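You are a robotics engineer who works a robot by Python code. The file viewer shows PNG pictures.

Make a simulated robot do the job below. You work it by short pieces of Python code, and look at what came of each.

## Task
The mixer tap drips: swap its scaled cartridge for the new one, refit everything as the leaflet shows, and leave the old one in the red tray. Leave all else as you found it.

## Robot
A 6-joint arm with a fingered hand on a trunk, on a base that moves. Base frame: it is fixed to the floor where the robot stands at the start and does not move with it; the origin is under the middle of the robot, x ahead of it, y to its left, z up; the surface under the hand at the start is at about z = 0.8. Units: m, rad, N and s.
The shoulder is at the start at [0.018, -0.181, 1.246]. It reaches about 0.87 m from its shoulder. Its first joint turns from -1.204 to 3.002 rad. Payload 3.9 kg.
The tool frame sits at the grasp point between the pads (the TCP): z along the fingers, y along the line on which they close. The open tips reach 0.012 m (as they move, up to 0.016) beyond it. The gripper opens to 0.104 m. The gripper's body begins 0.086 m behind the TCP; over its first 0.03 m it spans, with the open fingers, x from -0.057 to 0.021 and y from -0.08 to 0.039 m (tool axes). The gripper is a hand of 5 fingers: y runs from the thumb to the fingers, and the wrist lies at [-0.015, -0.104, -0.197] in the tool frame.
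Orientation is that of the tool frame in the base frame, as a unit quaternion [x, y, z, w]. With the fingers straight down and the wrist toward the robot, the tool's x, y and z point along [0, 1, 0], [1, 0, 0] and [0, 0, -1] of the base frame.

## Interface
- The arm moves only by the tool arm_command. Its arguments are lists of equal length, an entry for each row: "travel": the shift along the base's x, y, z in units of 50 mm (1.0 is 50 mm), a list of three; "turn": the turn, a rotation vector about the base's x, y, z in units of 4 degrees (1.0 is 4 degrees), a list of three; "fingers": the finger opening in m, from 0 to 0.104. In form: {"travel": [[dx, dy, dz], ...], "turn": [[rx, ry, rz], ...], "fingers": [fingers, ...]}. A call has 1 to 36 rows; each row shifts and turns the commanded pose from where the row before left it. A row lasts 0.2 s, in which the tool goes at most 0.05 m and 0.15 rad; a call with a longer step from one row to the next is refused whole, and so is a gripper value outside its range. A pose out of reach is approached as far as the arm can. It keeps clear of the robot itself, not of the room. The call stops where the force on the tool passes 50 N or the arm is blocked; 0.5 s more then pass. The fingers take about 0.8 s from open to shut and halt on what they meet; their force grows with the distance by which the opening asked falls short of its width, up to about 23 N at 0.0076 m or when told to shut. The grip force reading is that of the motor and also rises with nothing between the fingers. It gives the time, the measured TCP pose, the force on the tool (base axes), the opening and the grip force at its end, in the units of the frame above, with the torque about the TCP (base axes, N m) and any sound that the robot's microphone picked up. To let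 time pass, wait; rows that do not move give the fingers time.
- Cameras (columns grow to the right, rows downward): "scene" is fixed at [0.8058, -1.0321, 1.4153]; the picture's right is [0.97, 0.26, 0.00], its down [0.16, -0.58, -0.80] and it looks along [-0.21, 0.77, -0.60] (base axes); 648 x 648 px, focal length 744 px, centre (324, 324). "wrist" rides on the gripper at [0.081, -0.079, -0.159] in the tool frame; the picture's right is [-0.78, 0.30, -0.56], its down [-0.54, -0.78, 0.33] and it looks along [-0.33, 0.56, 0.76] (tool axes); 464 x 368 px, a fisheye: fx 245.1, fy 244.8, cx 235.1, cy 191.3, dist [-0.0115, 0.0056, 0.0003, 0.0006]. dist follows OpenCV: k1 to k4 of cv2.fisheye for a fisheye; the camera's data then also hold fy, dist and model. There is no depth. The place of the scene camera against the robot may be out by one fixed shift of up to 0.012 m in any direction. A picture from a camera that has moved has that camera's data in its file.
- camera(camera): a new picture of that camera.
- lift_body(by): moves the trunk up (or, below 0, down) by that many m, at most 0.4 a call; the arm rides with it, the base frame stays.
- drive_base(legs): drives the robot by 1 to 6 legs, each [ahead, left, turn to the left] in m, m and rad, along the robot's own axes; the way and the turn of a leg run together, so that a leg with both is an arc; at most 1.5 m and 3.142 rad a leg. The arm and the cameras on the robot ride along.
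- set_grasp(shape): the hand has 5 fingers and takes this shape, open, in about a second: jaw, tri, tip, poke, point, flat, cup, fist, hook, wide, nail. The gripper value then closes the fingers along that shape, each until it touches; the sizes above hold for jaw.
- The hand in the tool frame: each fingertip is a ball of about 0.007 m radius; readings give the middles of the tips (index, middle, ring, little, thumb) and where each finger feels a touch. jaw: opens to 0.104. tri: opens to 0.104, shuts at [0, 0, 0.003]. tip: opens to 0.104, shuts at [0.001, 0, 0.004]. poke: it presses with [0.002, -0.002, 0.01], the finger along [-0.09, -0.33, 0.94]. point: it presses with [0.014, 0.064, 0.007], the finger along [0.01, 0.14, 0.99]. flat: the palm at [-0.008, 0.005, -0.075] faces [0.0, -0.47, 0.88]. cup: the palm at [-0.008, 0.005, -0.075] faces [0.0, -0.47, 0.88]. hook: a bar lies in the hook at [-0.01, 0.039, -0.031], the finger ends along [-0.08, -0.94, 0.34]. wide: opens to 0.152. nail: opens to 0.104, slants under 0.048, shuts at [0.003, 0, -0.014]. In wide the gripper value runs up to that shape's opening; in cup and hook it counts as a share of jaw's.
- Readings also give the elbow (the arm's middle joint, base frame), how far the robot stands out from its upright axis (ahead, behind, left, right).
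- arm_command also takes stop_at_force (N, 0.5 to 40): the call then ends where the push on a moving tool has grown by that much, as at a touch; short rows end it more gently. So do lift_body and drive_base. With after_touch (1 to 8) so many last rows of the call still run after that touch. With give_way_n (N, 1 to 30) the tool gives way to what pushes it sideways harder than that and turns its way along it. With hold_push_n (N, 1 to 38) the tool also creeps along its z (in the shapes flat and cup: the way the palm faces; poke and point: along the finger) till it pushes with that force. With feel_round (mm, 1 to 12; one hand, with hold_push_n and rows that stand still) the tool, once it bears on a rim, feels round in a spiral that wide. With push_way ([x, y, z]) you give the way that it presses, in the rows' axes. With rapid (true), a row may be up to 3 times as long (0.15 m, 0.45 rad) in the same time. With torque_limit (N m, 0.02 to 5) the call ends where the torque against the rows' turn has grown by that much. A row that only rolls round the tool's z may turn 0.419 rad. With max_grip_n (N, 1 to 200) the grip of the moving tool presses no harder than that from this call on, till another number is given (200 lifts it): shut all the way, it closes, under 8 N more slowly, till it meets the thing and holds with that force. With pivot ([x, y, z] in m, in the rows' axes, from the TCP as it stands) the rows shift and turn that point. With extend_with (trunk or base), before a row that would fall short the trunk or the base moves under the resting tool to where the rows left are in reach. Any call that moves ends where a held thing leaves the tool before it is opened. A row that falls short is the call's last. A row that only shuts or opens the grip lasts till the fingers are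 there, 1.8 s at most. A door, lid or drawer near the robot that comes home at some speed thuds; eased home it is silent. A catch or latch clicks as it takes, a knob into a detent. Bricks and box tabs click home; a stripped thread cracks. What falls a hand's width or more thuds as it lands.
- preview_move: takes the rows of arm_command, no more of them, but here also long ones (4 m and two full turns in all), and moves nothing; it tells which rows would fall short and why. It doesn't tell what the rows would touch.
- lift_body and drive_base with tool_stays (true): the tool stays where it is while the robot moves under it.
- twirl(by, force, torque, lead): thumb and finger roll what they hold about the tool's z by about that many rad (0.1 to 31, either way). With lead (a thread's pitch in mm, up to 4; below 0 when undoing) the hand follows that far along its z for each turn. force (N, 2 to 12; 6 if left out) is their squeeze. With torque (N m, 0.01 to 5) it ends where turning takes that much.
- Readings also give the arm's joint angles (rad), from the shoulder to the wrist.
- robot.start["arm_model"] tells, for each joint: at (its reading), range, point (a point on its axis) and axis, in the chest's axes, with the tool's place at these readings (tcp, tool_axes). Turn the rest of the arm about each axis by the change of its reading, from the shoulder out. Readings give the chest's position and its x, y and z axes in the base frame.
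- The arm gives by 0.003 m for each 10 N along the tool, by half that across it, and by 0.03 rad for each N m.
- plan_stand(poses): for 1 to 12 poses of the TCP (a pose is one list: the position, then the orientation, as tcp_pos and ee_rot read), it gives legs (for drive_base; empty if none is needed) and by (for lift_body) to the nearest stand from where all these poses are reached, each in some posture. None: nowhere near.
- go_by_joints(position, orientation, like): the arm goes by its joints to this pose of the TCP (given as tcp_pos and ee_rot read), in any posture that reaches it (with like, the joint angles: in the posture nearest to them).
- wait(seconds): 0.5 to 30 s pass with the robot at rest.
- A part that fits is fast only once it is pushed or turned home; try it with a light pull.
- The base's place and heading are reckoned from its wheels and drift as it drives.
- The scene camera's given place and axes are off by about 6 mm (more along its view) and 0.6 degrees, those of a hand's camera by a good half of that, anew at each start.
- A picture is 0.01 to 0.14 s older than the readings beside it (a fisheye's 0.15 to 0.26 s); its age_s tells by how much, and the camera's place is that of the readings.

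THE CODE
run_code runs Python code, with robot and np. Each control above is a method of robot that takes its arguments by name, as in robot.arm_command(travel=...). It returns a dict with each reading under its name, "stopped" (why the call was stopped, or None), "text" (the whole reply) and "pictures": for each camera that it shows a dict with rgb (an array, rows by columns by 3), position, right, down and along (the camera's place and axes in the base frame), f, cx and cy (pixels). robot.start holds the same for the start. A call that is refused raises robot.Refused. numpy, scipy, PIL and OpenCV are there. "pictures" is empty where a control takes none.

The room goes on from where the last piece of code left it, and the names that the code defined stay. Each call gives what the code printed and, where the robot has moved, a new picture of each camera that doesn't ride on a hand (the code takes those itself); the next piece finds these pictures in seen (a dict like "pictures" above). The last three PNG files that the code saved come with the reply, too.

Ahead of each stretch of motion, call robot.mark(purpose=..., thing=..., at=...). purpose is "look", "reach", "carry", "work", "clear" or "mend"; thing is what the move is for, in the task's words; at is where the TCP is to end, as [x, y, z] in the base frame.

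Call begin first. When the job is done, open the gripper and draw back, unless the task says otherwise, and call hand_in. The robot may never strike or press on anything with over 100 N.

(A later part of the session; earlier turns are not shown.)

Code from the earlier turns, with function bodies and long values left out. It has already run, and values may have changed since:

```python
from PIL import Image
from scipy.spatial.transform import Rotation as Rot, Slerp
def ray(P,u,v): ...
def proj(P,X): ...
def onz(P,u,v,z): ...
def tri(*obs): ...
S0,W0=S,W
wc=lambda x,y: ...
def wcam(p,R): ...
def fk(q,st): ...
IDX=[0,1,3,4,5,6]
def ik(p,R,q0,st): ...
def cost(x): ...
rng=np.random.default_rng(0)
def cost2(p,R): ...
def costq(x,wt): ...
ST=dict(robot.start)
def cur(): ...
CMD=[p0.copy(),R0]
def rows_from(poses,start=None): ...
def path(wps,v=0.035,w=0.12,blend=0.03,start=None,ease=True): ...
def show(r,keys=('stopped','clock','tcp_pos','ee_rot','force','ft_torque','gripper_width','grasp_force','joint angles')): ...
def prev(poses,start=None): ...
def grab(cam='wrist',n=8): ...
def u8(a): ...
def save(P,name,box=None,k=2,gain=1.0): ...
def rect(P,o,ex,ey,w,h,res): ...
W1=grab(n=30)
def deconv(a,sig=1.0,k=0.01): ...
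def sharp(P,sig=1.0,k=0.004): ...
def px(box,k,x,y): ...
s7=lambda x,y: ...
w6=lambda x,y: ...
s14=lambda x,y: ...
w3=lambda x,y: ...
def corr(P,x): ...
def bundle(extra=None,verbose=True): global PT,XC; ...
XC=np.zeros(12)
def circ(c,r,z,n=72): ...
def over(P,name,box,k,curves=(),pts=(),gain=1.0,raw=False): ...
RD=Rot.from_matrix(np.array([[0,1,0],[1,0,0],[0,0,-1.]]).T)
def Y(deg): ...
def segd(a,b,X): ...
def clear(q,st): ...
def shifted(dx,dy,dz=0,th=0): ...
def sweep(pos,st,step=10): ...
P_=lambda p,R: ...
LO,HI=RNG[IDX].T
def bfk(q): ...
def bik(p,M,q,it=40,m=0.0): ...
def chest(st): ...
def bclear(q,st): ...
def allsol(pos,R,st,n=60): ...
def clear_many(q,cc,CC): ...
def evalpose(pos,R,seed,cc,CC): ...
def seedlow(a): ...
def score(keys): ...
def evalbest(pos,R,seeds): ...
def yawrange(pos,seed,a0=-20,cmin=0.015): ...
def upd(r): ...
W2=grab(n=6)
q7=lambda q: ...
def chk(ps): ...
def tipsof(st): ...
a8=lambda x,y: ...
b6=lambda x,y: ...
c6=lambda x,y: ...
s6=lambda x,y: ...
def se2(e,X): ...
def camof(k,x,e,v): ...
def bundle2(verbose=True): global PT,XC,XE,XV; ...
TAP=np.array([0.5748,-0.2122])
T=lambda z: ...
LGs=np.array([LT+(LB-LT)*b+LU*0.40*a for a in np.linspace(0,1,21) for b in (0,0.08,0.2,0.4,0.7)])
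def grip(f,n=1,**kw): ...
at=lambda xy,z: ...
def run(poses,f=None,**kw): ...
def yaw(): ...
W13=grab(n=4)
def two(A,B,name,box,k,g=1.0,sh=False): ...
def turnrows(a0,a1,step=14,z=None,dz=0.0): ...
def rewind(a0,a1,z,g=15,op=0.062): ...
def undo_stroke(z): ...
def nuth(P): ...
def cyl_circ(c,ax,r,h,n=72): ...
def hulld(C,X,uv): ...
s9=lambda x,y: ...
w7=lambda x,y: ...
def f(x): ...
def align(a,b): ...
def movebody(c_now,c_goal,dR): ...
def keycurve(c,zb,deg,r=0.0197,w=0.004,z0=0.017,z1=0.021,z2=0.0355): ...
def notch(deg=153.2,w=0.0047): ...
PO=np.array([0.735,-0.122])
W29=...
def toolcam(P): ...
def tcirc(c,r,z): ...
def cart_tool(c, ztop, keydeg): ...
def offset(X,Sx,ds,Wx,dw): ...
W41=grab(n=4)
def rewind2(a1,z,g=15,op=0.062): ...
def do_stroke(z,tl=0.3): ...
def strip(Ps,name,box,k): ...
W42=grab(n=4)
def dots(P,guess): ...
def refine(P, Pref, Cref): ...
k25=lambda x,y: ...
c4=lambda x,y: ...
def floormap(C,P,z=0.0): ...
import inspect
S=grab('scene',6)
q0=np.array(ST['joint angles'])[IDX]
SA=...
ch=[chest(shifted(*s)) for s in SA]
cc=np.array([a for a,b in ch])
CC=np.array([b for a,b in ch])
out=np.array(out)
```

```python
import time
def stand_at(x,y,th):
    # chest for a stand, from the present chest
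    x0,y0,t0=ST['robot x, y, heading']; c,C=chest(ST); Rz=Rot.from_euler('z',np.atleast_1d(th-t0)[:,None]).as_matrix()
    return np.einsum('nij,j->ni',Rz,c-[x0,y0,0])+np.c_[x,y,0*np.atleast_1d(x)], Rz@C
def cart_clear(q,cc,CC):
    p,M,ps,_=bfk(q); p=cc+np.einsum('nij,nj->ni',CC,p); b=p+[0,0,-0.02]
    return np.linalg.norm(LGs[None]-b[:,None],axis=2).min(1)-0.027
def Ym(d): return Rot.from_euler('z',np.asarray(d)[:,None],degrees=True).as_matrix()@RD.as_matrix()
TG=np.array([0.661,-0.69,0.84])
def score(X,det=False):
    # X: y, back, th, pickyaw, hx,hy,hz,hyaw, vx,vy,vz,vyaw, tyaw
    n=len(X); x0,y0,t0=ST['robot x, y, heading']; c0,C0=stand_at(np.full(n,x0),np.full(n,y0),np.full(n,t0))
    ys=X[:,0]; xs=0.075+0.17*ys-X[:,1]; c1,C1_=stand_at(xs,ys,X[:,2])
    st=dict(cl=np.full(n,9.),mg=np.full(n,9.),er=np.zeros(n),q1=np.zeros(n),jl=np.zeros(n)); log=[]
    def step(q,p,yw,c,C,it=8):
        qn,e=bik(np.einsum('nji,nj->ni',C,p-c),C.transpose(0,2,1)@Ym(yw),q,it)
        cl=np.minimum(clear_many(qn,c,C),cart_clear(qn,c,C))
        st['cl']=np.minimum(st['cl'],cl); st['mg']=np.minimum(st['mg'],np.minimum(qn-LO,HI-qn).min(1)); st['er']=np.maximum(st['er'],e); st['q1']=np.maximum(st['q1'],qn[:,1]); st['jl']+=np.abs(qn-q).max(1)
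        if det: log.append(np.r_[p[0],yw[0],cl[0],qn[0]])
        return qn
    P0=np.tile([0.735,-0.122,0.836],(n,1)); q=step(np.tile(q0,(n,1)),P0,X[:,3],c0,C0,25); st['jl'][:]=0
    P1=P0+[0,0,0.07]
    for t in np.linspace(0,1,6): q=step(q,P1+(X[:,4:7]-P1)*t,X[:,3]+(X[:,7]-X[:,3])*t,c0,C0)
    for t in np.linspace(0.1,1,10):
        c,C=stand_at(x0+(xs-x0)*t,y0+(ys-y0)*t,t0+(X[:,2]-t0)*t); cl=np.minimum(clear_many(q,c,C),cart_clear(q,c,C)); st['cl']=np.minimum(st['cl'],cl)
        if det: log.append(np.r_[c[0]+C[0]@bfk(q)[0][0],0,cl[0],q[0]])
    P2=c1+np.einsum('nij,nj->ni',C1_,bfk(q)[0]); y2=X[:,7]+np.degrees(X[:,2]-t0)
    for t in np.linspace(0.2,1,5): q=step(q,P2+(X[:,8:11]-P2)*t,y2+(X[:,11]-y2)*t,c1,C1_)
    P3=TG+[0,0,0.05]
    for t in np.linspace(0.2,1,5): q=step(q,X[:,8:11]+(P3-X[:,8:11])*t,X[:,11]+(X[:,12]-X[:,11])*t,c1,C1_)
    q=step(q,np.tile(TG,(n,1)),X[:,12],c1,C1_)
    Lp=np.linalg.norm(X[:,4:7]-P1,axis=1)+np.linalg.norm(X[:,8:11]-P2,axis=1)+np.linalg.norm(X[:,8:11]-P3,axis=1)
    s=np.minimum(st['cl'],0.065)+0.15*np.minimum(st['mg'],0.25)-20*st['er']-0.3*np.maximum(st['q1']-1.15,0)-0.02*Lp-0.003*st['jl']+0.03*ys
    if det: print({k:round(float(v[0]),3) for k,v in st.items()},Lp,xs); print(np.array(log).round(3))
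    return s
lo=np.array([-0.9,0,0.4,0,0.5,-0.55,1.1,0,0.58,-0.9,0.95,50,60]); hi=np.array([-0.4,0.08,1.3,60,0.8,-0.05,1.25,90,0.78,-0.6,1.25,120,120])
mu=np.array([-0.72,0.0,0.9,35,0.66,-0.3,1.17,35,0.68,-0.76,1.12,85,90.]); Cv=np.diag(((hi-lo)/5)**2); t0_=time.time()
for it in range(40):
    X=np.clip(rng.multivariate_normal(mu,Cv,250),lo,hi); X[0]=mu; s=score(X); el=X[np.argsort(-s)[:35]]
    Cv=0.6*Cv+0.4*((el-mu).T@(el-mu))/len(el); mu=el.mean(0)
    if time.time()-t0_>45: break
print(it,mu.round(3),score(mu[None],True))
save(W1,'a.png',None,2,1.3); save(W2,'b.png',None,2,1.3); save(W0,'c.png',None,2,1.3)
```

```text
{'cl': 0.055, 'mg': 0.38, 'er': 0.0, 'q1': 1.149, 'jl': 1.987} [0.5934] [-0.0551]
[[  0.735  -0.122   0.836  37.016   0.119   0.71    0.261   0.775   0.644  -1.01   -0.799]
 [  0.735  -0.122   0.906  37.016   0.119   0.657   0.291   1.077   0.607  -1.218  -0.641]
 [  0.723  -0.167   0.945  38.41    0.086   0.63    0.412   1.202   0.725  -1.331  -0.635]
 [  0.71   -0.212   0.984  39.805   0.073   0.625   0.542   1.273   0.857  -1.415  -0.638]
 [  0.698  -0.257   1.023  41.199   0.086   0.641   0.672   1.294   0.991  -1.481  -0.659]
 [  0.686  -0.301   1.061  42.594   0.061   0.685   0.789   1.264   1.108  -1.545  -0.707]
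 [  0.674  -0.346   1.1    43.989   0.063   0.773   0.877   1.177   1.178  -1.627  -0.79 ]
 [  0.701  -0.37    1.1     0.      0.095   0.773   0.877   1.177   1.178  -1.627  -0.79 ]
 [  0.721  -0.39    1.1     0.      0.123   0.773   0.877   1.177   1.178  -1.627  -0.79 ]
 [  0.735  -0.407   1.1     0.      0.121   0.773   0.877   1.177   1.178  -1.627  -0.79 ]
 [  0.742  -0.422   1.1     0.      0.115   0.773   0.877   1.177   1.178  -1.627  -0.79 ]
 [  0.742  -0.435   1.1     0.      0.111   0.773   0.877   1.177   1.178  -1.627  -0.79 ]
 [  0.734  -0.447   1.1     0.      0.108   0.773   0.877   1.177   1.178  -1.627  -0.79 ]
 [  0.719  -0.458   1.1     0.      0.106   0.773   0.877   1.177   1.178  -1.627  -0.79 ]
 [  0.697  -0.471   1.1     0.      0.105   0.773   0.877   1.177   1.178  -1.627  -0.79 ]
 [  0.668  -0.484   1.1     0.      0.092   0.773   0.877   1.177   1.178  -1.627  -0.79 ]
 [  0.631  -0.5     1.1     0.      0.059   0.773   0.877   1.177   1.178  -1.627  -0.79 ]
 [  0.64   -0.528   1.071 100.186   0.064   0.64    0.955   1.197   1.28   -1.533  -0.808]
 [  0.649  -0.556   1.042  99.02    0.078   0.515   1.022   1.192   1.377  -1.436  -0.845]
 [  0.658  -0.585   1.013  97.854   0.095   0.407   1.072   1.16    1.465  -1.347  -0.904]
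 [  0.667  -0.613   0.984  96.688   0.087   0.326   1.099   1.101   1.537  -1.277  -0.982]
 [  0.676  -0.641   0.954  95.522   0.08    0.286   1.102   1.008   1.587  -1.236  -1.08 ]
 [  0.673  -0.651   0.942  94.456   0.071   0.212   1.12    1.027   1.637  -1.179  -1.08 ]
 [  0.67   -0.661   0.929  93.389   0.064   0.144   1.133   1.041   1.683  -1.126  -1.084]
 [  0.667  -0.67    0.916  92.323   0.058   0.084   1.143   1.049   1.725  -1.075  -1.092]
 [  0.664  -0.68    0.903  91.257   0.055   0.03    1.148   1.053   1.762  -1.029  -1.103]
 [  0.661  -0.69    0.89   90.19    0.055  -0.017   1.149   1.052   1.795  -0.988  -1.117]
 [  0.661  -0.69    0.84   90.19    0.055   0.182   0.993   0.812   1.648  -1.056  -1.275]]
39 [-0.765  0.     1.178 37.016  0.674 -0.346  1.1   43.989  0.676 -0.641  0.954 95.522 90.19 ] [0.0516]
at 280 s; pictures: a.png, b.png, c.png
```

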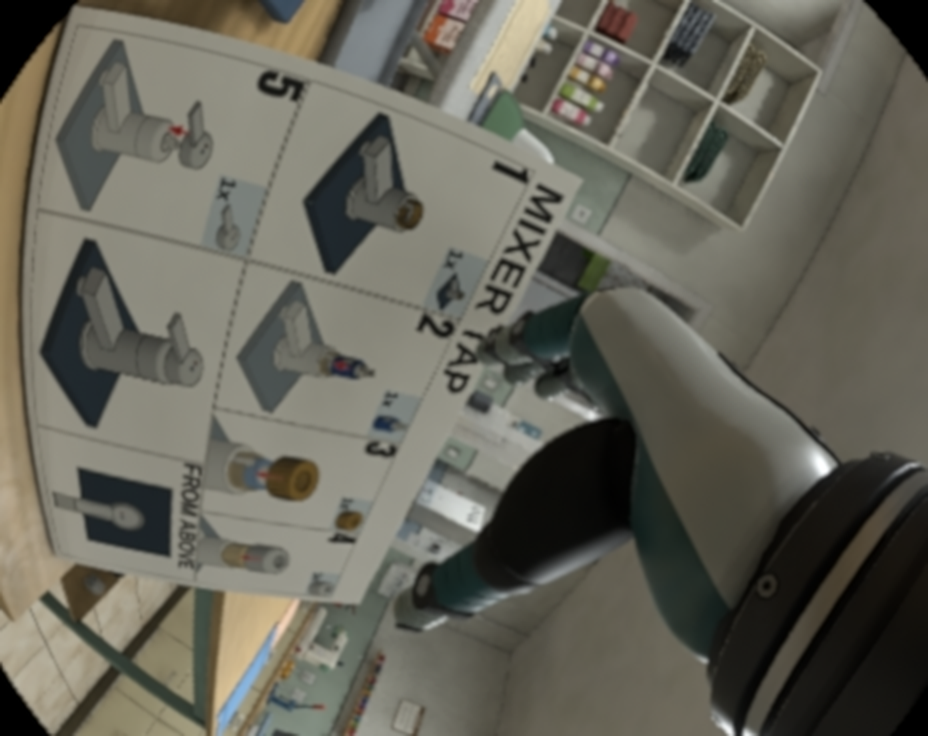

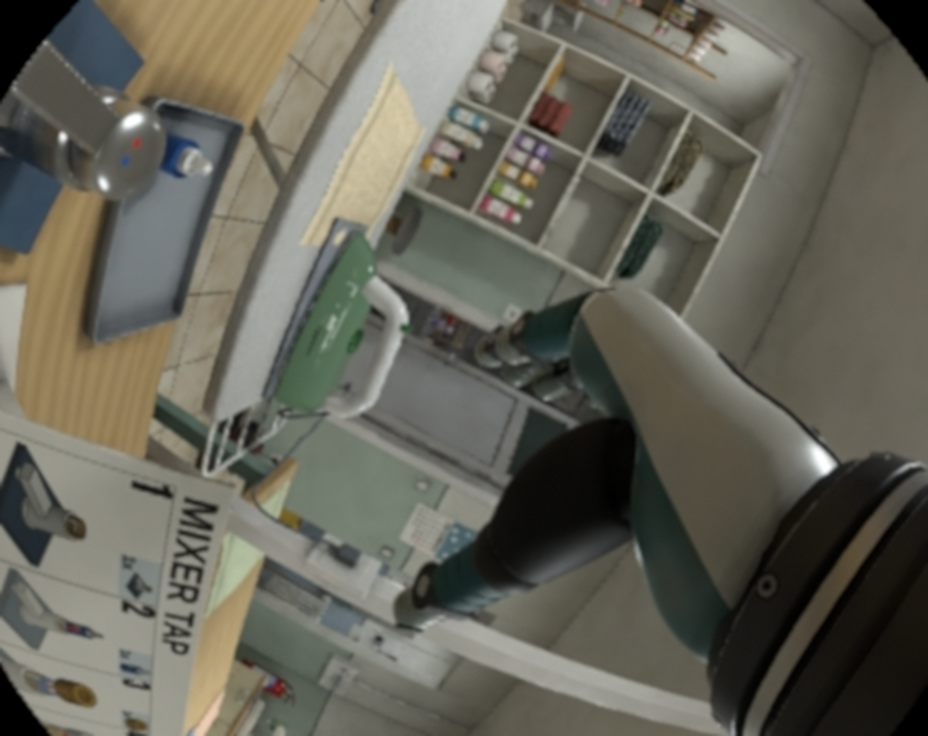

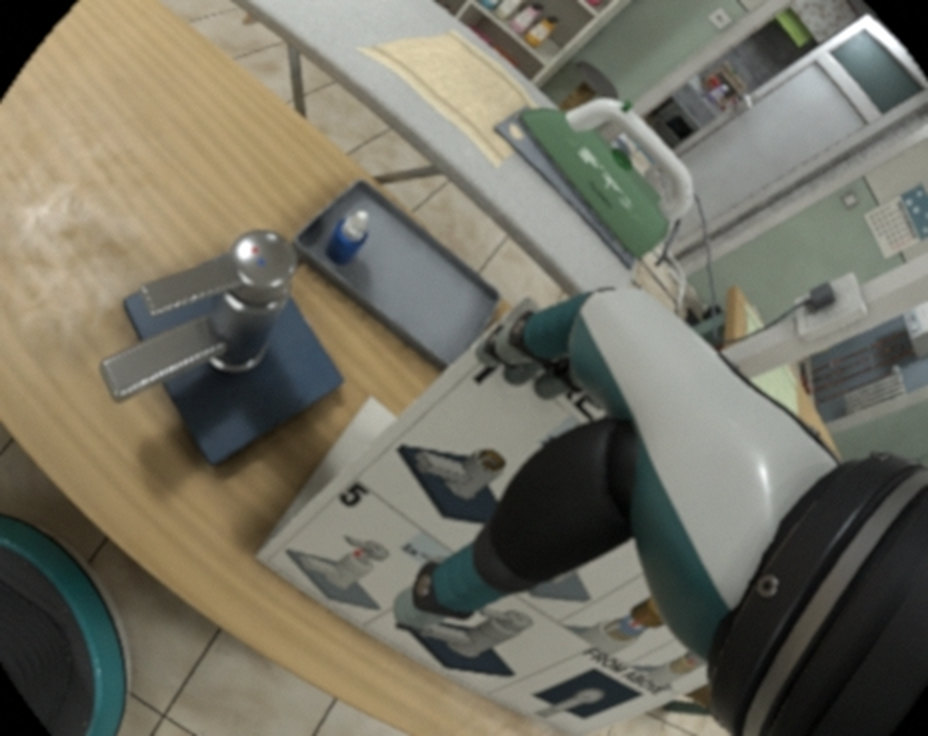

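```python
def ray(P,uv):
    a=onz(P,uv,P['position'][2]-1.0); return a
for n in ['W%d'%i for i in range(0,53)]:
    if n in globals():
        P=globals()[n]; print(n,np.round(P['position'],2),np.round(P['along'],2),end=' | ')
```

```text
W0 [ 0.39 -0.26  1.22] [ 0.56 -0.33 -0.76] | W1 [ 0.28 -0.3   1.06] [ 0.83 -0.56  0.01] | W2 [ 0.4  -0.16  1.14] [ 0.92 -0.4   0.01] | W3 [ 0.47 -0.17  1.26] [ 0.65  0.05 -0.76] | W4 [ 0.47 -0.24  1.15] [ 0.55  0.35 -0.76] | W5 [ 0.47 -0.25  1.11] [ 0.55  0.35 -0.76] | W6 [ 0.47 -0.25  1.15] [ 0.55  0.34 -0.76] | W7 [0.51 0.02 0.98] [ 0.55  0.35 -0.76] | W8 [ 0.47 -0.16  1.08] [ 0.64 -0.12 -0.76] | W9 [ 0.47 -0.16  1.07] [ 0.64 -0.13 -0.76] | W10 [ 0.47 -0.16  1.16] [ 0.64 -0.13 -0.76] | W11 [0.59 0.03 0.98] [ 0.64 -0.12 -0.76] | W12 [ 0.65 -0.13  1.07] [-0.29 -0.58 -0.76] | W13 [ 0.6  -0.1   1.07] [ 0.04 -0.65 -0.76] | W14 [ 0.46 -0.21  1.07] [ 0.63  0.16 -0.76] | W15 [ 0.46 -0.21  1.08] [ 0.63  0.16 -0.76] | W16 [ 0.46 -0.21  1.08] [ 0.63  0.16 -0.76] | W17 [ 0.46 -0.21  1.14] [ 0.63  0.16 -0.76] | W18 [ 0.47 -0.05  0.98] [ 0.63  0.15 -0.76] | W19 [ 0.47 -0.24  1.1 ] [ 0.55  0.34 -0.76] | W20 [ 0.47 -0.24  1.1 ] [ 0.55  0.34 -0.76] | W21 [ 0.47 -0.24  1.15] [ 0.55  0.34 -0.76] | W22 [ 0.49 -0.22  1.16] [ 0.42  0.19 -0.89] | W23 [ 0.49 -0.22  1.13] [ 0.41  0.19 -0.89] | W24 [ 0.49 -0.22  1.13] [ 0.42  0.19 -0.89] | W25 [ 0.46 -0.22  1.09] [ 0.61  0.21 -0.76] | W26 [ 0.46 -0.22  1.09] [ 0.61  0.21 -0.76] | W27 [ 0.46 -0.22  1.13] [ 0.61  0.21 -0.76] | W28 [ 0.63 -0.08  1.01] [ 0.64 -0.07 -0.76] | W29 [ 0.78 -0.14  1.02] [-0.1  -0.64 -0.76] | W30 [ 0.78 -0.14  1.02] [-0.1  -0.64 -0.76] | W31 [ 0.63 -0.2   1.02] [ 0.64 -0.08 -0.76] | W32 [ 0.76 -0.14  1.  ] [ 0.01 -0.65 -0.76] | W33 [ 0.76 -0.14  1.  ] [ 0.01 -0.65 -0.76] | W34 [ 0.76 -0.13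  1.02] [ 0.04 -0.65 -0.76] | W35 [ 0.46 -0.22  1.12] [ 0.61  0.21 -0.76] | W36 [ 0.46 -0.22  1.08] [ 0.6   0.23 -0.76] | W37 [ 0.46 -0.22  1.08] [ 0.61  0.23 -0.76] | W38 [ 0.47 -0.04  0.98] [ 0.63  0.16 -0.76] | W39 [ 0.46 -0.21  1.1 ] [ 0.63  0.16 -0.76] | W40 [ 0.46 -0.21  1.08] [ 0.63  0.16 -0.76] | W41 [ 0.65 -0.13  1.08] [-0.29 -0.58 -0.76] | W42 [ 0.58 -0.1   1.07] [ 0.15 -0.63 -0.76] | W43 [ 0.6  -0.1   1.07] [ 0.02 -0.64 -0.77] | W44 [0.59 0.03 0.98] [ 0.63 -0.14 -0.76] | W45 [0.59 0.03 0.98] [ 0.63 -0.13 -0.76] | W46 [ 0.47 -0.16  1.11] [ 0.64 -0.13 -0.76] | W47 [ 0.48 -0.16  1.1 ] [ 0.63 -0.13 -0.76] | W48 [ 0.48 -0.16  1.07] [ 0.64 -0.12 -0.76] | W49 [0.51 0.02 0.98] [ 0.55  0.35 -0.76] | W50 [0.51 0.02 0.98] [ 0.55  0.35 -0.76] | W51 [ 0.47 -0.25  1.13] [ 0.55  0.35 -0.76] | W52 [ 0.46 -0.25  1.1 ] [ 0.56  0.35 -0.75] |
at 280 s; pictures: none, as the robot has not moved
```

```python
def ray(P,u,v):
    if P.get('model')=='fisheye':
        a=(u-P['cx'])/P['f']; b=(v-P['cy'])/P['fy']; td=np.hypot(a,b)+1e-12; t=td; k=P['dist']
        for _ in range(20): t=td/(1+k[0]*t**2+k[1]*t**4+k[2]*t**6+k[3]*t**8)
        l=np.array([np.sin(t)*a/td,np.sin(t)*b/td,np.cos(t)])
    else: l=np.array([(u-P['cx'])/P['f'],(v-P['cy'])/P['f'],1.])
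    d=l[0]*np.array(P['right'])+l[1]*np.array(P['down'])+l[2]*np.array(P['along'])
    return np.array(P['position']),d/np.linalg.norm(d)
import cv2
from PIL import ImageDraw
def pano(P,az=(0,-150),el=(20,-70),s=6):
    A,E=np.meshgrid(np.radians(np.linspace(az[0],az[1],int(abs(az[1]-az[0])*s))),np.radians(np.linspace(el[0],el[1],int(abs(el[1]-el[0])*s))))
    D=np.stack([np.cos(E)*np.cos(A),np.cos(E)*np.sin(A),np.sin(E)],-1); uv=proj(P,P['position']+D).astype(np.float32)
    im=Image.fromarray(u8(cv2.remap(P['rgb'].astype(np.float32),uv[...,0],uv[...,1],cv2.INTER_CUBIC)*1.3)); d=ImageDraw.Draw(im)
    for a in range(az[0],az[1],-10): d.line([((az[0]-a)*s,0),((az[0]-a)*s,8)],fill='yellow'); d.text(((az[0]-a)*s+2,8),str(a),fill='yellow')
    for e in range(el[0],el[1],-10): d.text((0,(el[0]-e)*s),str(e),fill='yellow')
    d.text((30,30),str(np.round(P['position'],2)),fill='red'); return im
def stack(ims,name):
    o=Image.new('RGB',(ims[0].width,sum(i.height for i in ims))); y=0
    for i in ims: o.paste(i,(0,y)); y+=i.height
    o.save(name)
stack([pano(W0),pano(W2)],'a.png'); stack([pano(W1),pano(W13)],'b.png'); stack([pano(W29),pano(W41)],'c.png')
```

```text
at 280 s; pictures: a.png, b.png, c.png
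```

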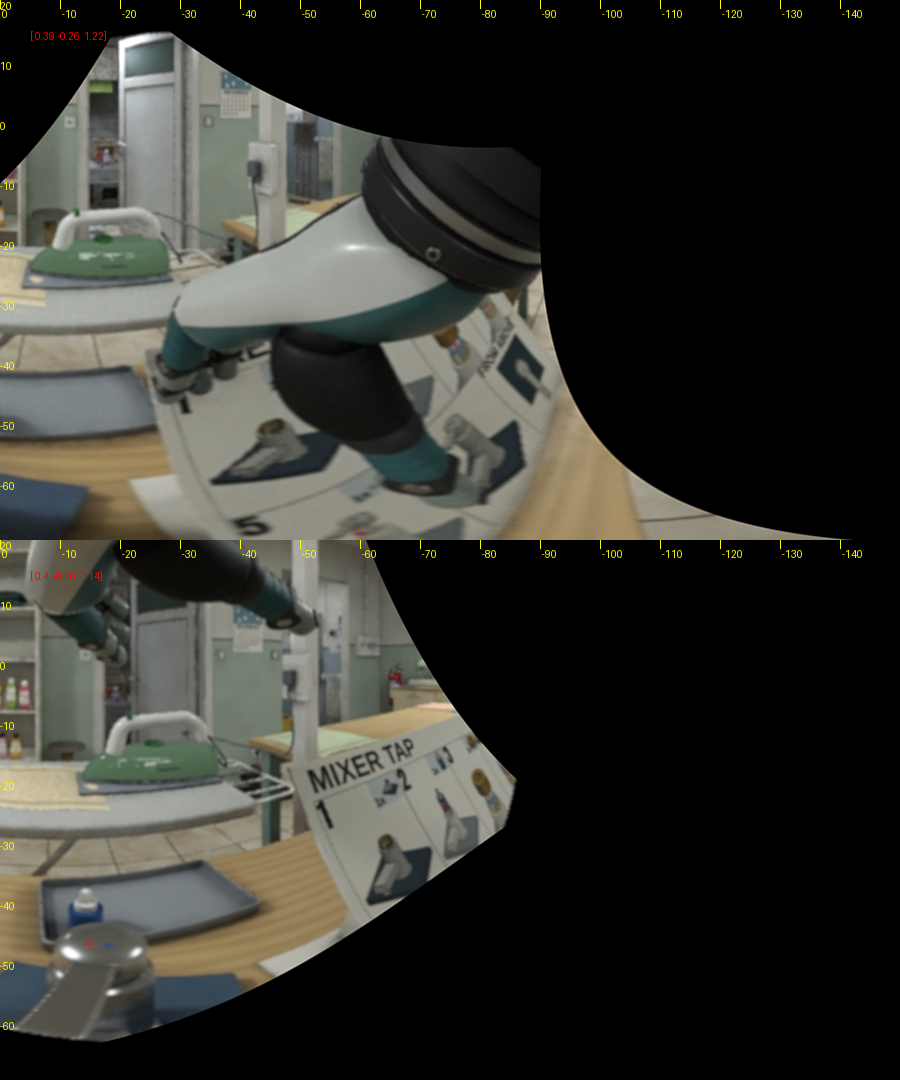

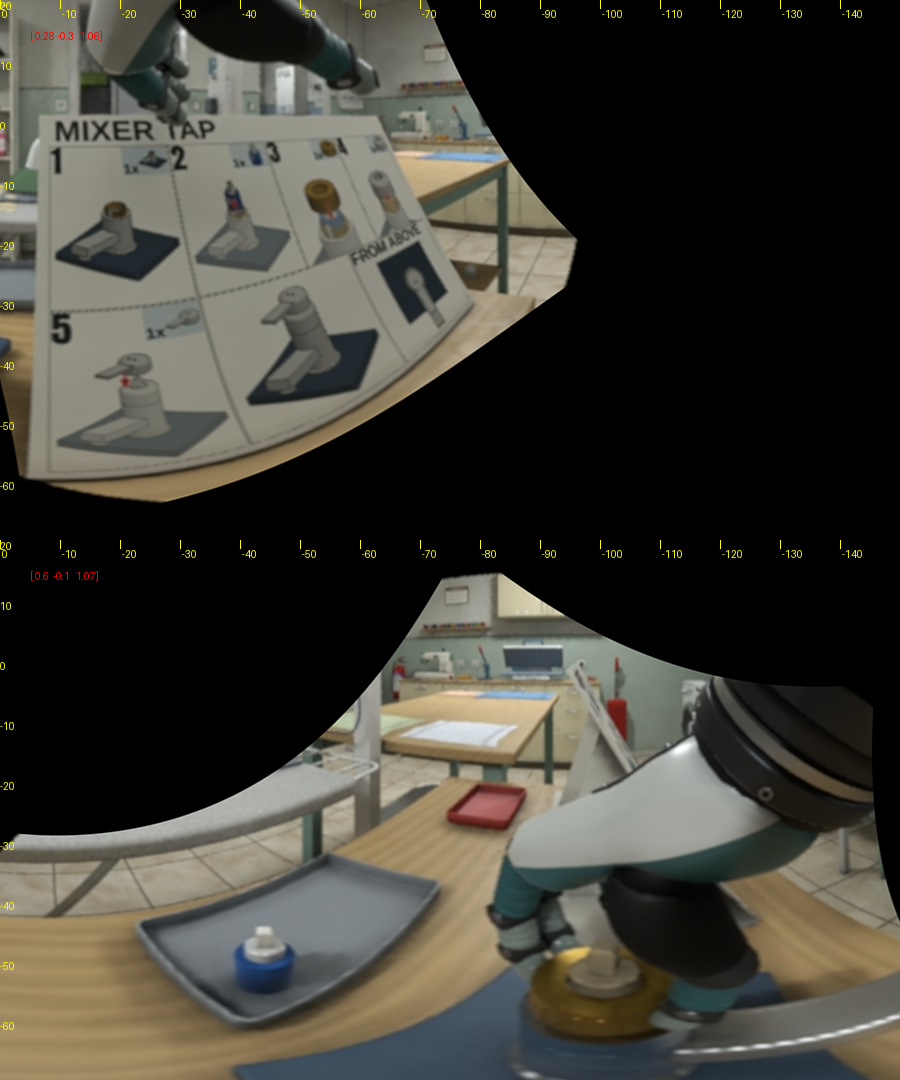

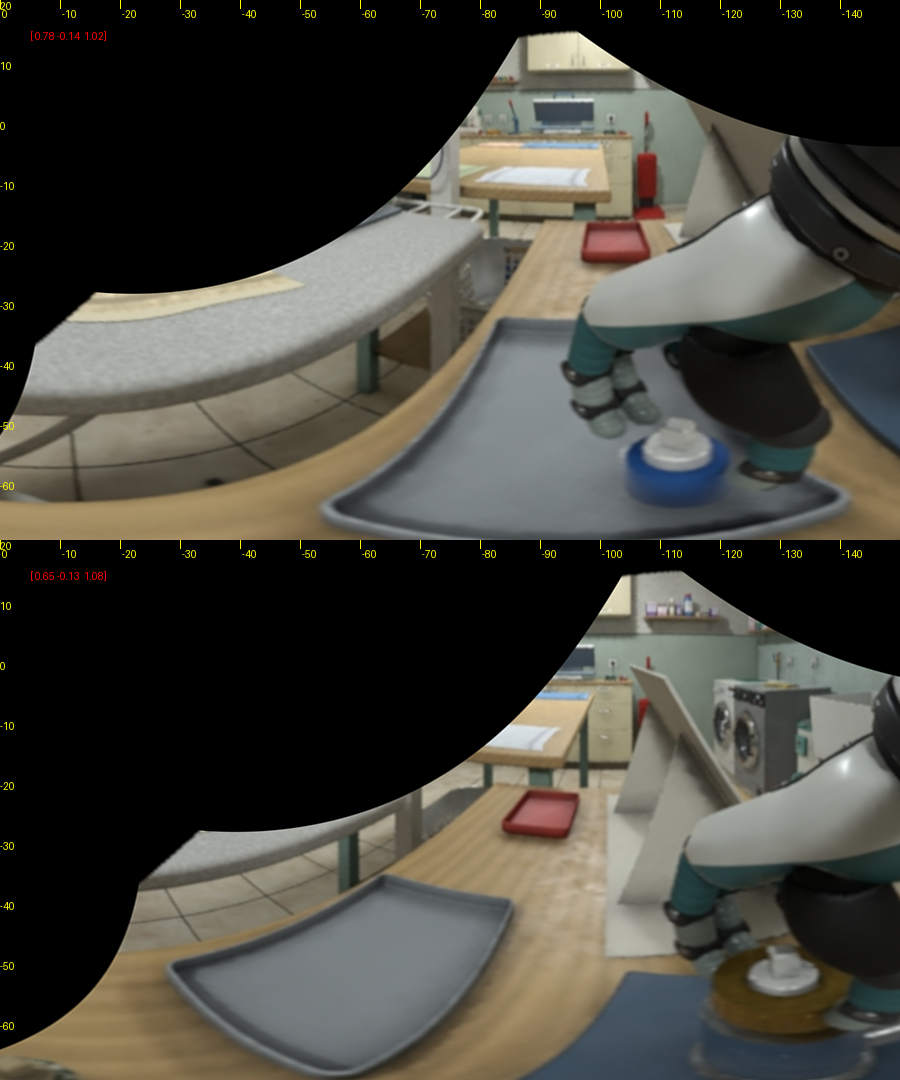

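```python
for n in ['W13','W29','W41','W42','W32','W1','W2']: print(n,np.round(globals()[n]['position'],4))
def pz(P,az,el,s=14):
    P=corr(P,XC); A,E=np.meshgrid(np.radians(az[0]-np.arange(int((az[0]-az[1])*s))/s),np.radians(el[0]-np.arange(int((el[0]-el[1])*s))/s))
    D=np.stack([np.cos(E)*np.cos(A),np.cos(E)*np.sin(A),np.sin(E)],-1); uv=proj(P,P['position']+D).astype(np.float32)
    im=Image.fromarray(u8(cv2.remap(P['rgb'].astype(np.float32),uv[...,0],uv[...,1],cv2.INTER_CUBIC)*1.3)); d=ImageDraw.Draw(im)
    for a in range(az[0],az[1],-5): d.line([((az[0]-a)*s,0),((az[0]-a)*s,8)],fill='yellow'); d.text(((az[0]-a)*s+2,8),str(a),fill='yellow')
    for e in range(el[0],el[1],-5): d.text((0,(el[0]-e)*s),str(e),fill='yellow')
    d.text((30,30),str(np.round(P['position'],3)),fill='red'); return im
stack([pz(W13,(-50,-120),(5,-30)),pz(W29,(-50,-120),(5,-30))],'a.png')
stack([pz(W41,(-50,-120),(5,-30)),pz(W42,(-50,-120),(5,-30))],'b.png')
stack([pz(W1,(-30,-100),(5,-35)),pz(W2,(-30,-100),(5,-35))],'c.png')
```

```text
W13 [ 0.5963 -0.1013  1.072 ]
W29 [ 0.7834 -0.1398  1.0151]
W41 [ 0.6513 -0.1252  1.0789]
W42 [ 0.5772 -0.1001  1.0734]
W32 [ 0.7641 -0.1351  1.0043]
W1 [ 0.2768 -0.305   1.0602]
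W2 [ 0.4042 -0.1625  1.1447]
at 280 s; pictures: a.png, b.png, c.png
```

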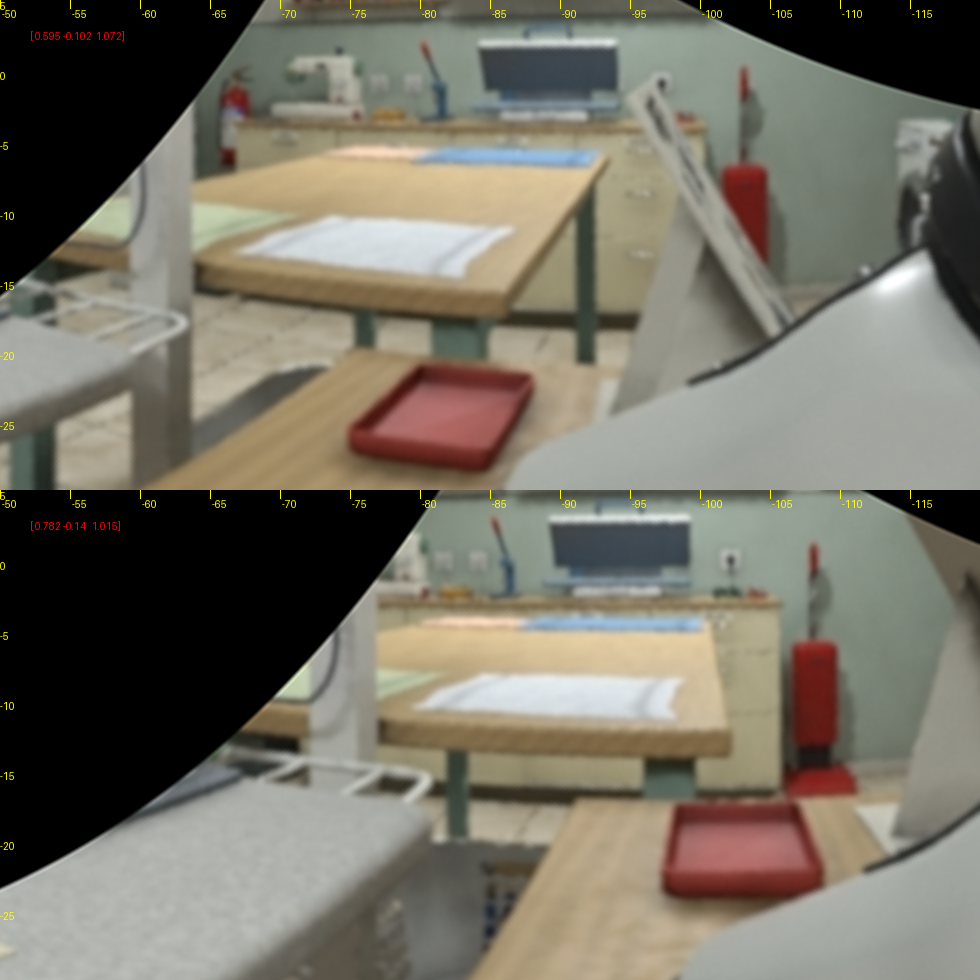

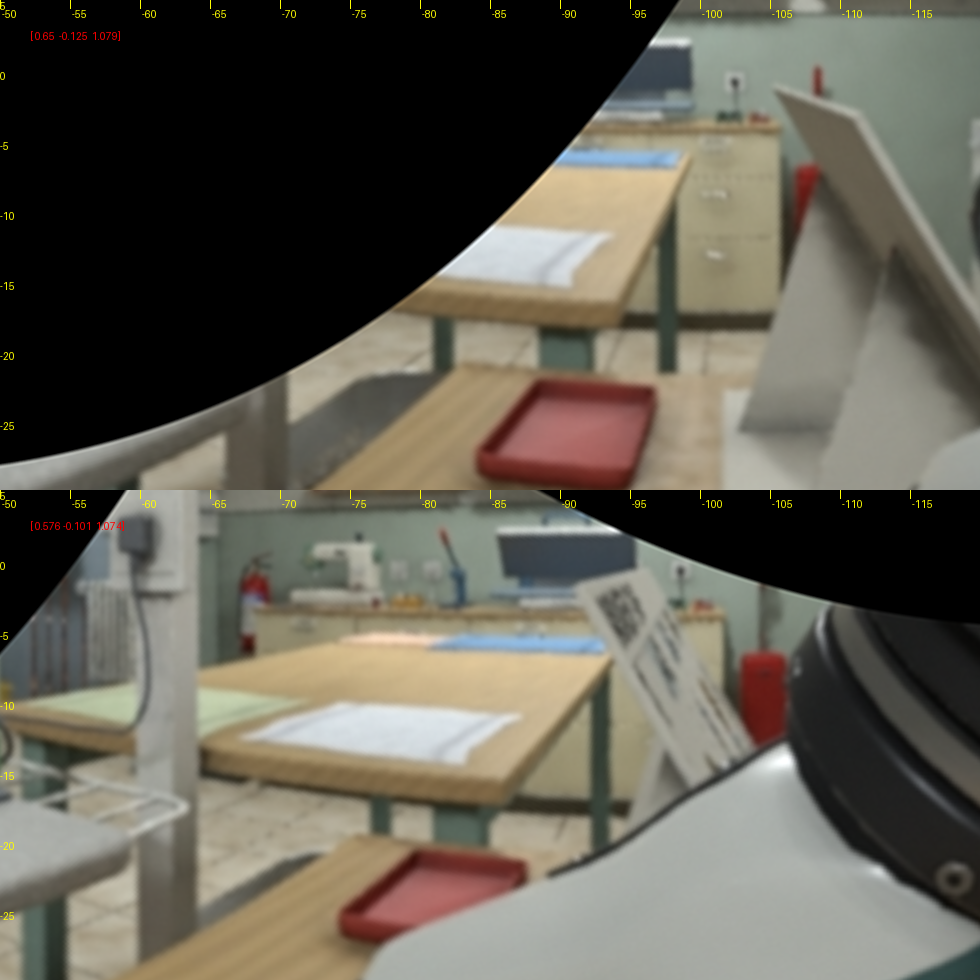

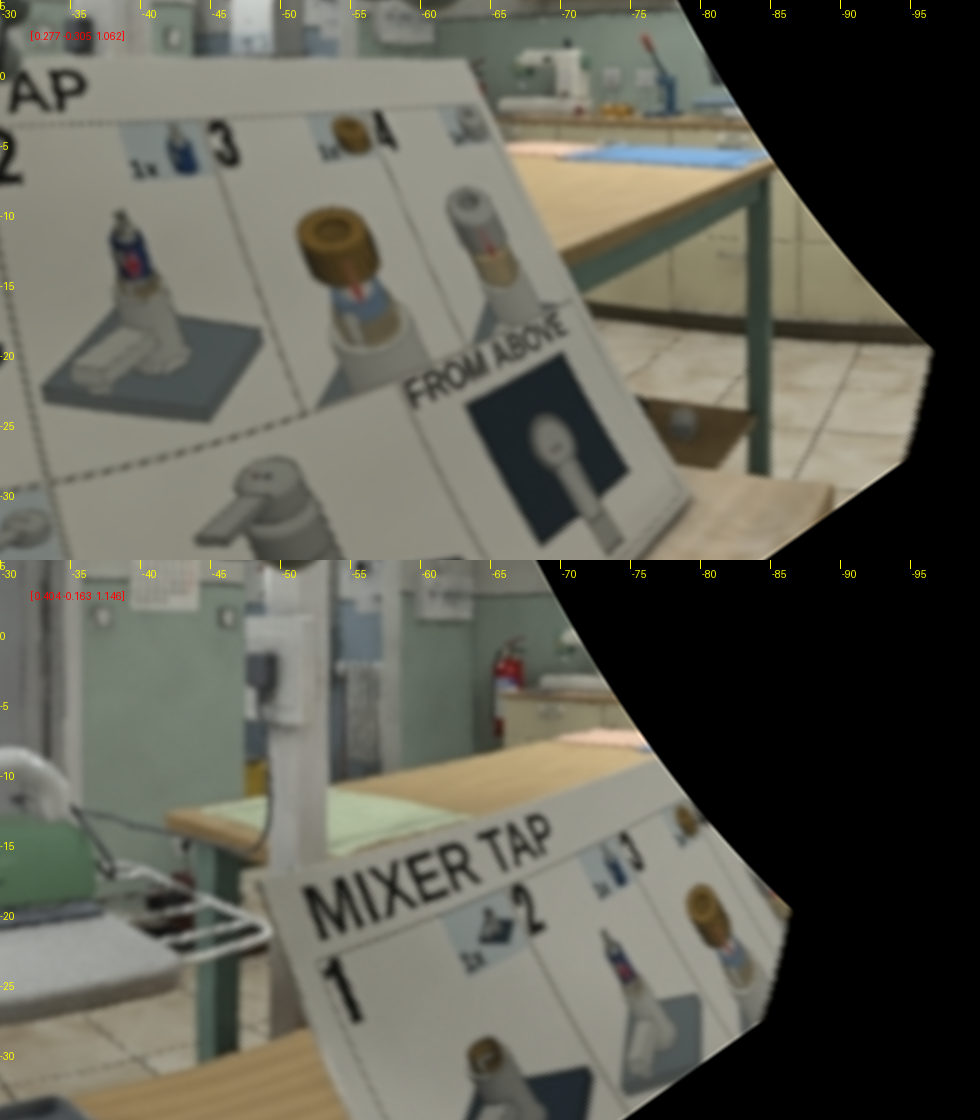

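```python
LG0=LGs.copy()
a155=np.array([np.cos(np.radians(155)),np.sin(np.radians(155))])
tp=[[TAP[0]+0.024*np.cos(a),TAP[1]+0.024*np.sin(a),z] for a in np.arange(0,6.28,0.785) for z in (0.88,0.92,0.958)]+[[*(np.array(TAP[:2])+a155*r),0.958+0.2*r] for r in (0.03,0.06,0.09)]
tp=np.array(tp)
for yw in (15,25,37,50):
    q,e=bik((chest(ST)[1].T@(np.array([0.735,-0.122,0.836])-chest(ST)[0]))[None],(chest(ST)[1].T@Y(yw).as_matrix())[None],q0[None],40)
    LGs=tp; a=bclear(q,ST); LGs=LG0; print(yw,q.round(2),e,a,bclear(q,ST))
def arc(x0,y0,t0,xs,ys,th,t):
    d=th-t0; ch=(xs-x0)+1j*(ys-y0); z=ch*(np.exp(1j*d*t)-1)/(np.exp(1j*d)-1); return x0+z.real,y0+z.imag,t0+d*t
src=inspect.getsource(score).replace("c,C=stand_at(x0+(xs-x0)*t,y0+(ys-y0)*t,t0+(X[:,2]-t0)*t); cl=np.minimum(clear_many(q,c,C),cart_clear(q,c,C)); st['cl']=np.minimum(st['cl'],cl)","c,C=stand_at(*arc(x0,y0,t0,xs,ys,X[:,2],t)); cl=np.minimum(clear_many(q,c,C),cart_clear(q,c,C)); st['cl']=np.minimum(st['cl'],cl-0.025)")
exec(src)
lo[3]=25; hi[3]=45
Cv=np.diag(((hi-lo)/8)**2); t0_=time.time(); mu[6]=1.16
for it in range(45):
    X=np.clip(rng.multivariate_normal(mu,Cv,250),lo,hi); X[0]=mu; s=score(X); el=X[np.argsort(-s)[:35]]
    Cv=0.6*Cv+0.4*((el-mu).T@(el-mu))/len(el); mu=el.mean(0)
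    if time.time()-t0_>45: break
print(it,mu.round(3),score(mu[None],True))
over(S,'a.png',(400,220,480,310),10,[circ([0.735,-0.122,0.8425],0.0175),circ([0.735,-0.122,0.8025],0.0175)],[]) if False else None
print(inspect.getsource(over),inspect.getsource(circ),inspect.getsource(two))
```

```text
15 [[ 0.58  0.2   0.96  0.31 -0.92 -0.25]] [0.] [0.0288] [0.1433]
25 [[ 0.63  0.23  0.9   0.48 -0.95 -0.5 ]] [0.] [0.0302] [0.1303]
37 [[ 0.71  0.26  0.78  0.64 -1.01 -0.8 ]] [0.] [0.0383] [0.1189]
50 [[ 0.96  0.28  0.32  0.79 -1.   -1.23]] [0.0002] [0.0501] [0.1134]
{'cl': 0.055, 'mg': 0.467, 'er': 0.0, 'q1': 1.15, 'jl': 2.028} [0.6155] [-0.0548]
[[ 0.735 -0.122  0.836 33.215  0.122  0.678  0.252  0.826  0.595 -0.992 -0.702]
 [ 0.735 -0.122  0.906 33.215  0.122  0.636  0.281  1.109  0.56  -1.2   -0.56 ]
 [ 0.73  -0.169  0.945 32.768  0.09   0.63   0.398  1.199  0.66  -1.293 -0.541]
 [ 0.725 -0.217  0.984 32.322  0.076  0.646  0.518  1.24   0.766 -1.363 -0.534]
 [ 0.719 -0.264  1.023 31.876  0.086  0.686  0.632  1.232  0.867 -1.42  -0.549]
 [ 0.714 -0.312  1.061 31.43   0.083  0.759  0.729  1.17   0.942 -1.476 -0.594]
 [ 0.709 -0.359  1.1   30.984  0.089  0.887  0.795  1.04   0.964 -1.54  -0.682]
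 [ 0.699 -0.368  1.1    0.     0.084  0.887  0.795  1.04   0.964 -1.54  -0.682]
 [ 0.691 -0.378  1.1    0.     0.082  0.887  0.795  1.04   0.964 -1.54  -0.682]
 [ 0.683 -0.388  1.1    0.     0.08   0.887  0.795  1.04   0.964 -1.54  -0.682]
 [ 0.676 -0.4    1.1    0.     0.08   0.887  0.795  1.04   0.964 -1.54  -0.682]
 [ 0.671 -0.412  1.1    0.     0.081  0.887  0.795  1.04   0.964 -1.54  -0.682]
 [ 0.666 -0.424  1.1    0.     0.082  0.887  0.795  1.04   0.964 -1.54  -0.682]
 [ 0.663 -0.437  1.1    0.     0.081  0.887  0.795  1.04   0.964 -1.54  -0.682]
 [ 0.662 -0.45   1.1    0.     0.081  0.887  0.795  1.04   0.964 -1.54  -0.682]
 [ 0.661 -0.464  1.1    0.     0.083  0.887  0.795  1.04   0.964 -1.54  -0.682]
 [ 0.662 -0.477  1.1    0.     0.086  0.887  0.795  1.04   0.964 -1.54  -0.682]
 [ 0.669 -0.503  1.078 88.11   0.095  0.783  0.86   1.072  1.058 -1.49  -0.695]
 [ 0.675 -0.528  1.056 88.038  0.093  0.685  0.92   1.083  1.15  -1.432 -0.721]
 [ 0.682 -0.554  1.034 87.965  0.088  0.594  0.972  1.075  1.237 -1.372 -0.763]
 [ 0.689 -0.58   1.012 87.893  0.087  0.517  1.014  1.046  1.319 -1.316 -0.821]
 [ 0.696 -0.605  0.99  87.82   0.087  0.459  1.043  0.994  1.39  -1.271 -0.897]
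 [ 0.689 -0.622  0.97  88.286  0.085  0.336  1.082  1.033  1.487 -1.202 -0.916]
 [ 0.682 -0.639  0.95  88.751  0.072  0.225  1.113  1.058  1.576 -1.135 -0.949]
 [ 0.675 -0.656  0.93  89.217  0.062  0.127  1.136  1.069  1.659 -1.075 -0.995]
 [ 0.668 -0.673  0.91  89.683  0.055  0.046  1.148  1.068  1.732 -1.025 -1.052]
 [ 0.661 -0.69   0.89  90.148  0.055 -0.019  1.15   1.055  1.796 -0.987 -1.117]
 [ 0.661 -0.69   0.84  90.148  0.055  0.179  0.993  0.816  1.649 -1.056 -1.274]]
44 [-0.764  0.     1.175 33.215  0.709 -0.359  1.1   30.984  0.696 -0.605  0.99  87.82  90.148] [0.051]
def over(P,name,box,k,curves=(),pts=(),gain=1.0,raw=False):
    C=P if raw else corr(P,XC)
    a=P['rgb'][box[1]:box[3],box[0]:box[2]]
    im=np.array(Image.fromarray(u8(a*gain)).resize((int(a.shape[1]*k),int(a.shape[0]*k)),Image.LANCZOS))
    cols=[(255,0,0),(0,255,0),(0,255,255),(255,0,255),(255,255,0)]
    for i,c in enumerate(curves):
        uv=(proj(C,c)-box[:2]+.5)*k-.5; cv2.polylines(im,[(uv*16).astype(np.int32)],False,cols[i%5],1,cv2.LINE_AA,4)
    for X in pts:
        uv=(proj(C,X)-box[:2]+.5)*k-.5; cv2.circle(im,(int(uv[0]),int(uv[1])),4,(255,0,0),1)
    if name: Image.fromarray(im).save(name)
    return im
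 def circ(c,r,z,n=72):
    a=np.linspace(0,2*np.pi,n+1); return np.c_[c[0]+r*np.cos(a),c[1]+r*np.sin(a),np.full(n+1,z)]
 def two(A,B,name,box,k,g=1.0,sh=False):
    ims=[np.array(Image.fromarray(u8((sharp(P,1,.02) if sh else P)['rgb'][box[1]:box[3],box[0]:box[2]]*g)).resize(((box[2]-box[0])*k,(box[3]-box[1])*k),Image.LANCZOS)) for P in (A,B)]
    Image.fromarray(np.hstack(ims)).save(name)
at 280 s; pictures: none, as the robot has not moved
```

```python
CMD[:]=list(cur())
p,R=cur()
up=np.array([p[0],p[1],0.992]); pre=np.array([0.735,-0.122,0.893])
ps1=[(p.copy(),R)]*1+path([(up,R)],v=0.02,start=[p,R])
ps2=path([(np.array([0.68,-0.153,0.995]),Y(45)),(np.array([0.735,-0.122,0.94]),Y(35)),(pre,Y(35))],v=0.035,start=[up,R])
o=chk(ps1+ps2); LGs=tp; print('tap clear',bclear(o[:,:6],ST).round(3)); LGs=LG0
r=prev(ps1+ps2)
assert 'every row' in r['text']
robot.mark(purpose='clear',thing='lever',at=up.round(4).tolist())
r=run(ps1,f=0.062)
robot.mark(purpose='reach',thing='old cartridge',at=[0.735,-0.122,0.836])
r=run(ps2,f=np.linspace(0.062,0.054,len(ps2)))
W54=grab('wrist',6); S54=grab('scene',6)
cv=[circ(PO,0.0175,0.8425),circ(PO,0.0175,0.8025),circ(PO,0.0115,0.8525),circ(PO,0.005,0.871)]
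uv=proj(corr(W54,XC),[*PO,0.84]).astype(int); print(uv)
over(W54,'w.png',(uv[0]-60,uv[1]-60,uv[0]+60,uv[1]+60),7,cv,gain=1.3)
over(S54,'s.png',(250,140,510,340),4,cv)
```

```text
chk: rows 14 max err 0.0000 min clear 0.032 min margin 0.50 end q [ 0.65  0.28  1.05  0.59 -1.17 -0.62]
tap clear [-0.007 -0.004  0.002  0.013  0.019  0.025  0.021  0.023  0.035  0.051  0.07   0.077  0.066  0.06 ]
every row is in reach
fingertips at the last pose, as now bent (base frame): [[0.752, -0.1, 0.891], [0.762, -0.114, 0.892], [0.747, -0.145, 0.96], [0.752, -0.155, 0.966], [0.711, -0.137, 0.892]]
{'stopped': None, 'clock': 282.2, 'tcp_pos': [0.5762, -0.2114, 0.9943], 'ee_rot': [0.214, 0.977, -0.004, 0.02], 'force': [0.8, -0.2, 0.6], 'ft_torque': [-0.03, 0.0, -0.04], 'gripper_width': 0.0609, 'grasp_force': 0.1, 'joint angles': [0.161, 0.937, 0.0, 1.808, 1.391, -1.365, -0.757]}
  > joints allow a turn about the tool's z of: [2.618, -0.698]
  err [ 0.0009 -0.0002  0.0023] [-0.049  -0.2238  0.0009] yaw 65.3
{'stopped': None, 'clock': 284.4, 'tcp_pos': [0.7368, -0.1215, 0.8933], 'ee_rot': [0.459, 0.888, 0.0, -0.001], 'force': [0.0, 0.8, 0.1], 'ft_torque': [0.05, -0.04, 0.0], 'gripper_width': 0.0535, 'grasp_force': 0.0, 'joint angles': [0.648, 0.278, 0.0, 1.063, 0.583, -1.182, -0.62]}
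  > joints allow a turn about the tool's z of: [1.92, -0.524]
  err [0.0018 0.0005 0.0003] [0.0529 0.1017 0.3318] yaw 35.3
[200 246]
at 285 s; pictures: scene, w.png, s.png
```

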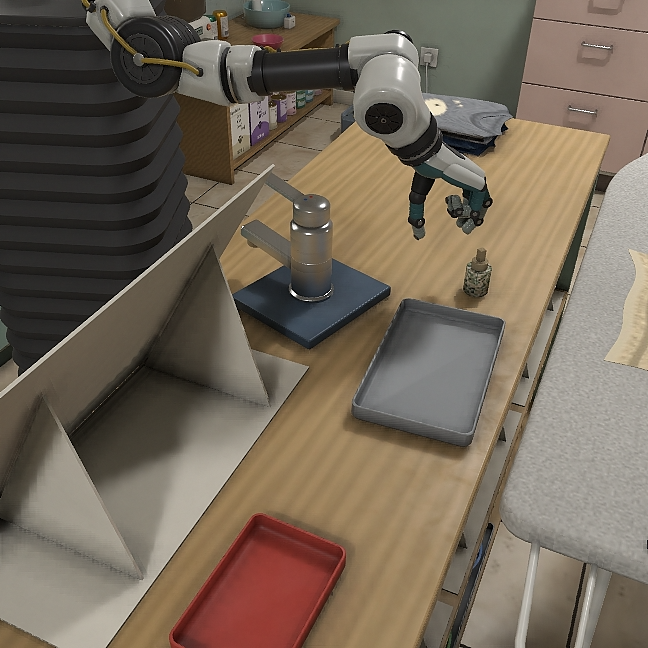

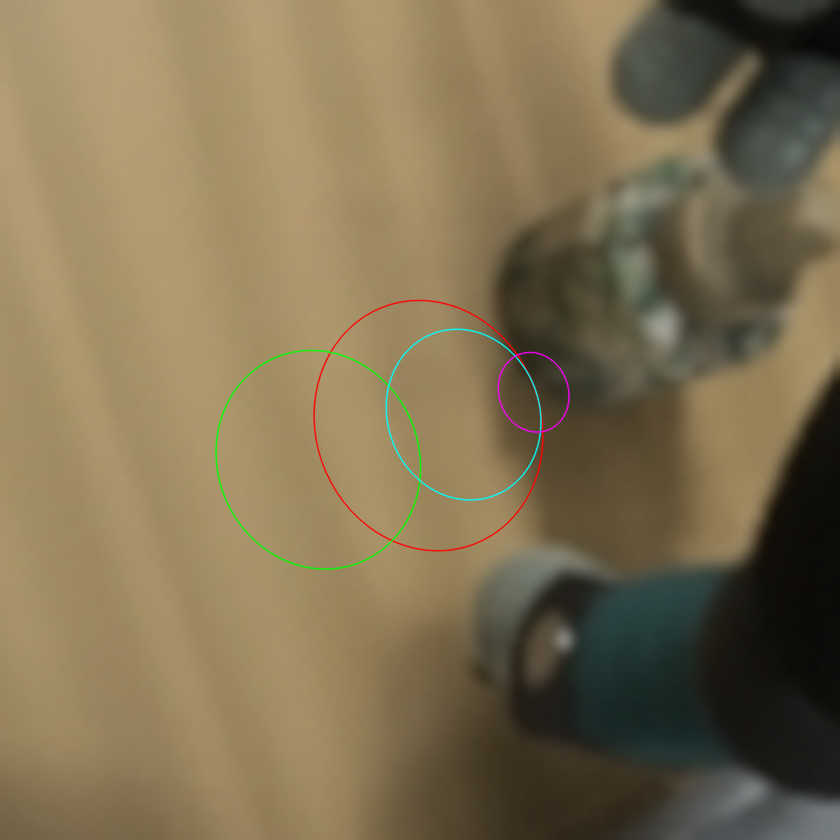

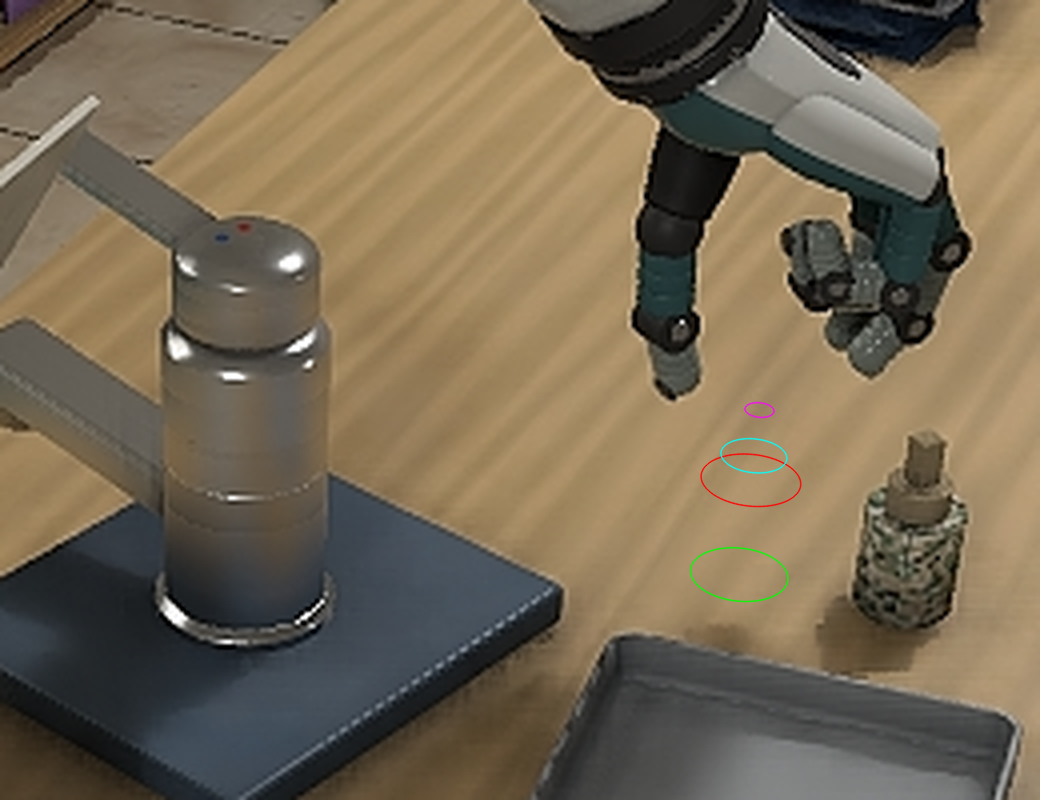

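```python
S55=grab('scene',8); W55=grab('wrist',8)
two(S,S55,'a.png',(330,200,530,460),3)
d=np.abs(S55['rgb']-S['rgb']).mean(2); Image.fromarray(u8(d*5)).resize((972,972)).save('b.png')
print('moved since?',np.abs(S55['rgb']-S54['rgb'])[240:305,455:500].mean())
Cs=corr(S55,XC); Cw=corr(W55,XC)
print(onz(Cs,250+926/4-.5,140+439/4-.5,0.871), onz(Cs,250+915/4-.5,140+508/4-.5,0.8425), onz(Cs,250+902/4-.5,140+600/4-.5,0.8025))
p=onz(Cs,250+915/4-.5,140+508/4-.5,0.8425)[:2]
cv=[circ(p,0.0175,0.8425),circ(p,0.0175,0.8025),circ(p,0.0115,0.8525),circ(p,0.005,0.871)]
uv=proj(Cw,[*p,0.84]).astype(int)
a=over(W55,None,(uv[0]-40,uv[1]-40,uv[0]+40,uv[1]+40),8,cv,gain=1.3); b=over(S55,None,(437,232,517,312),8,cv)
Image.fromarray(np.hstack([a,b])).save('c.png')
```

```text
moved since? 0.32717004
[ 0.7927 -0.1254  0.871 ] [ 0.7928 -0.1245  0.8425] [ 0.7935 -0.1223  0.8025]
at 285 s; pictures: a.png, b.png, c.png
```

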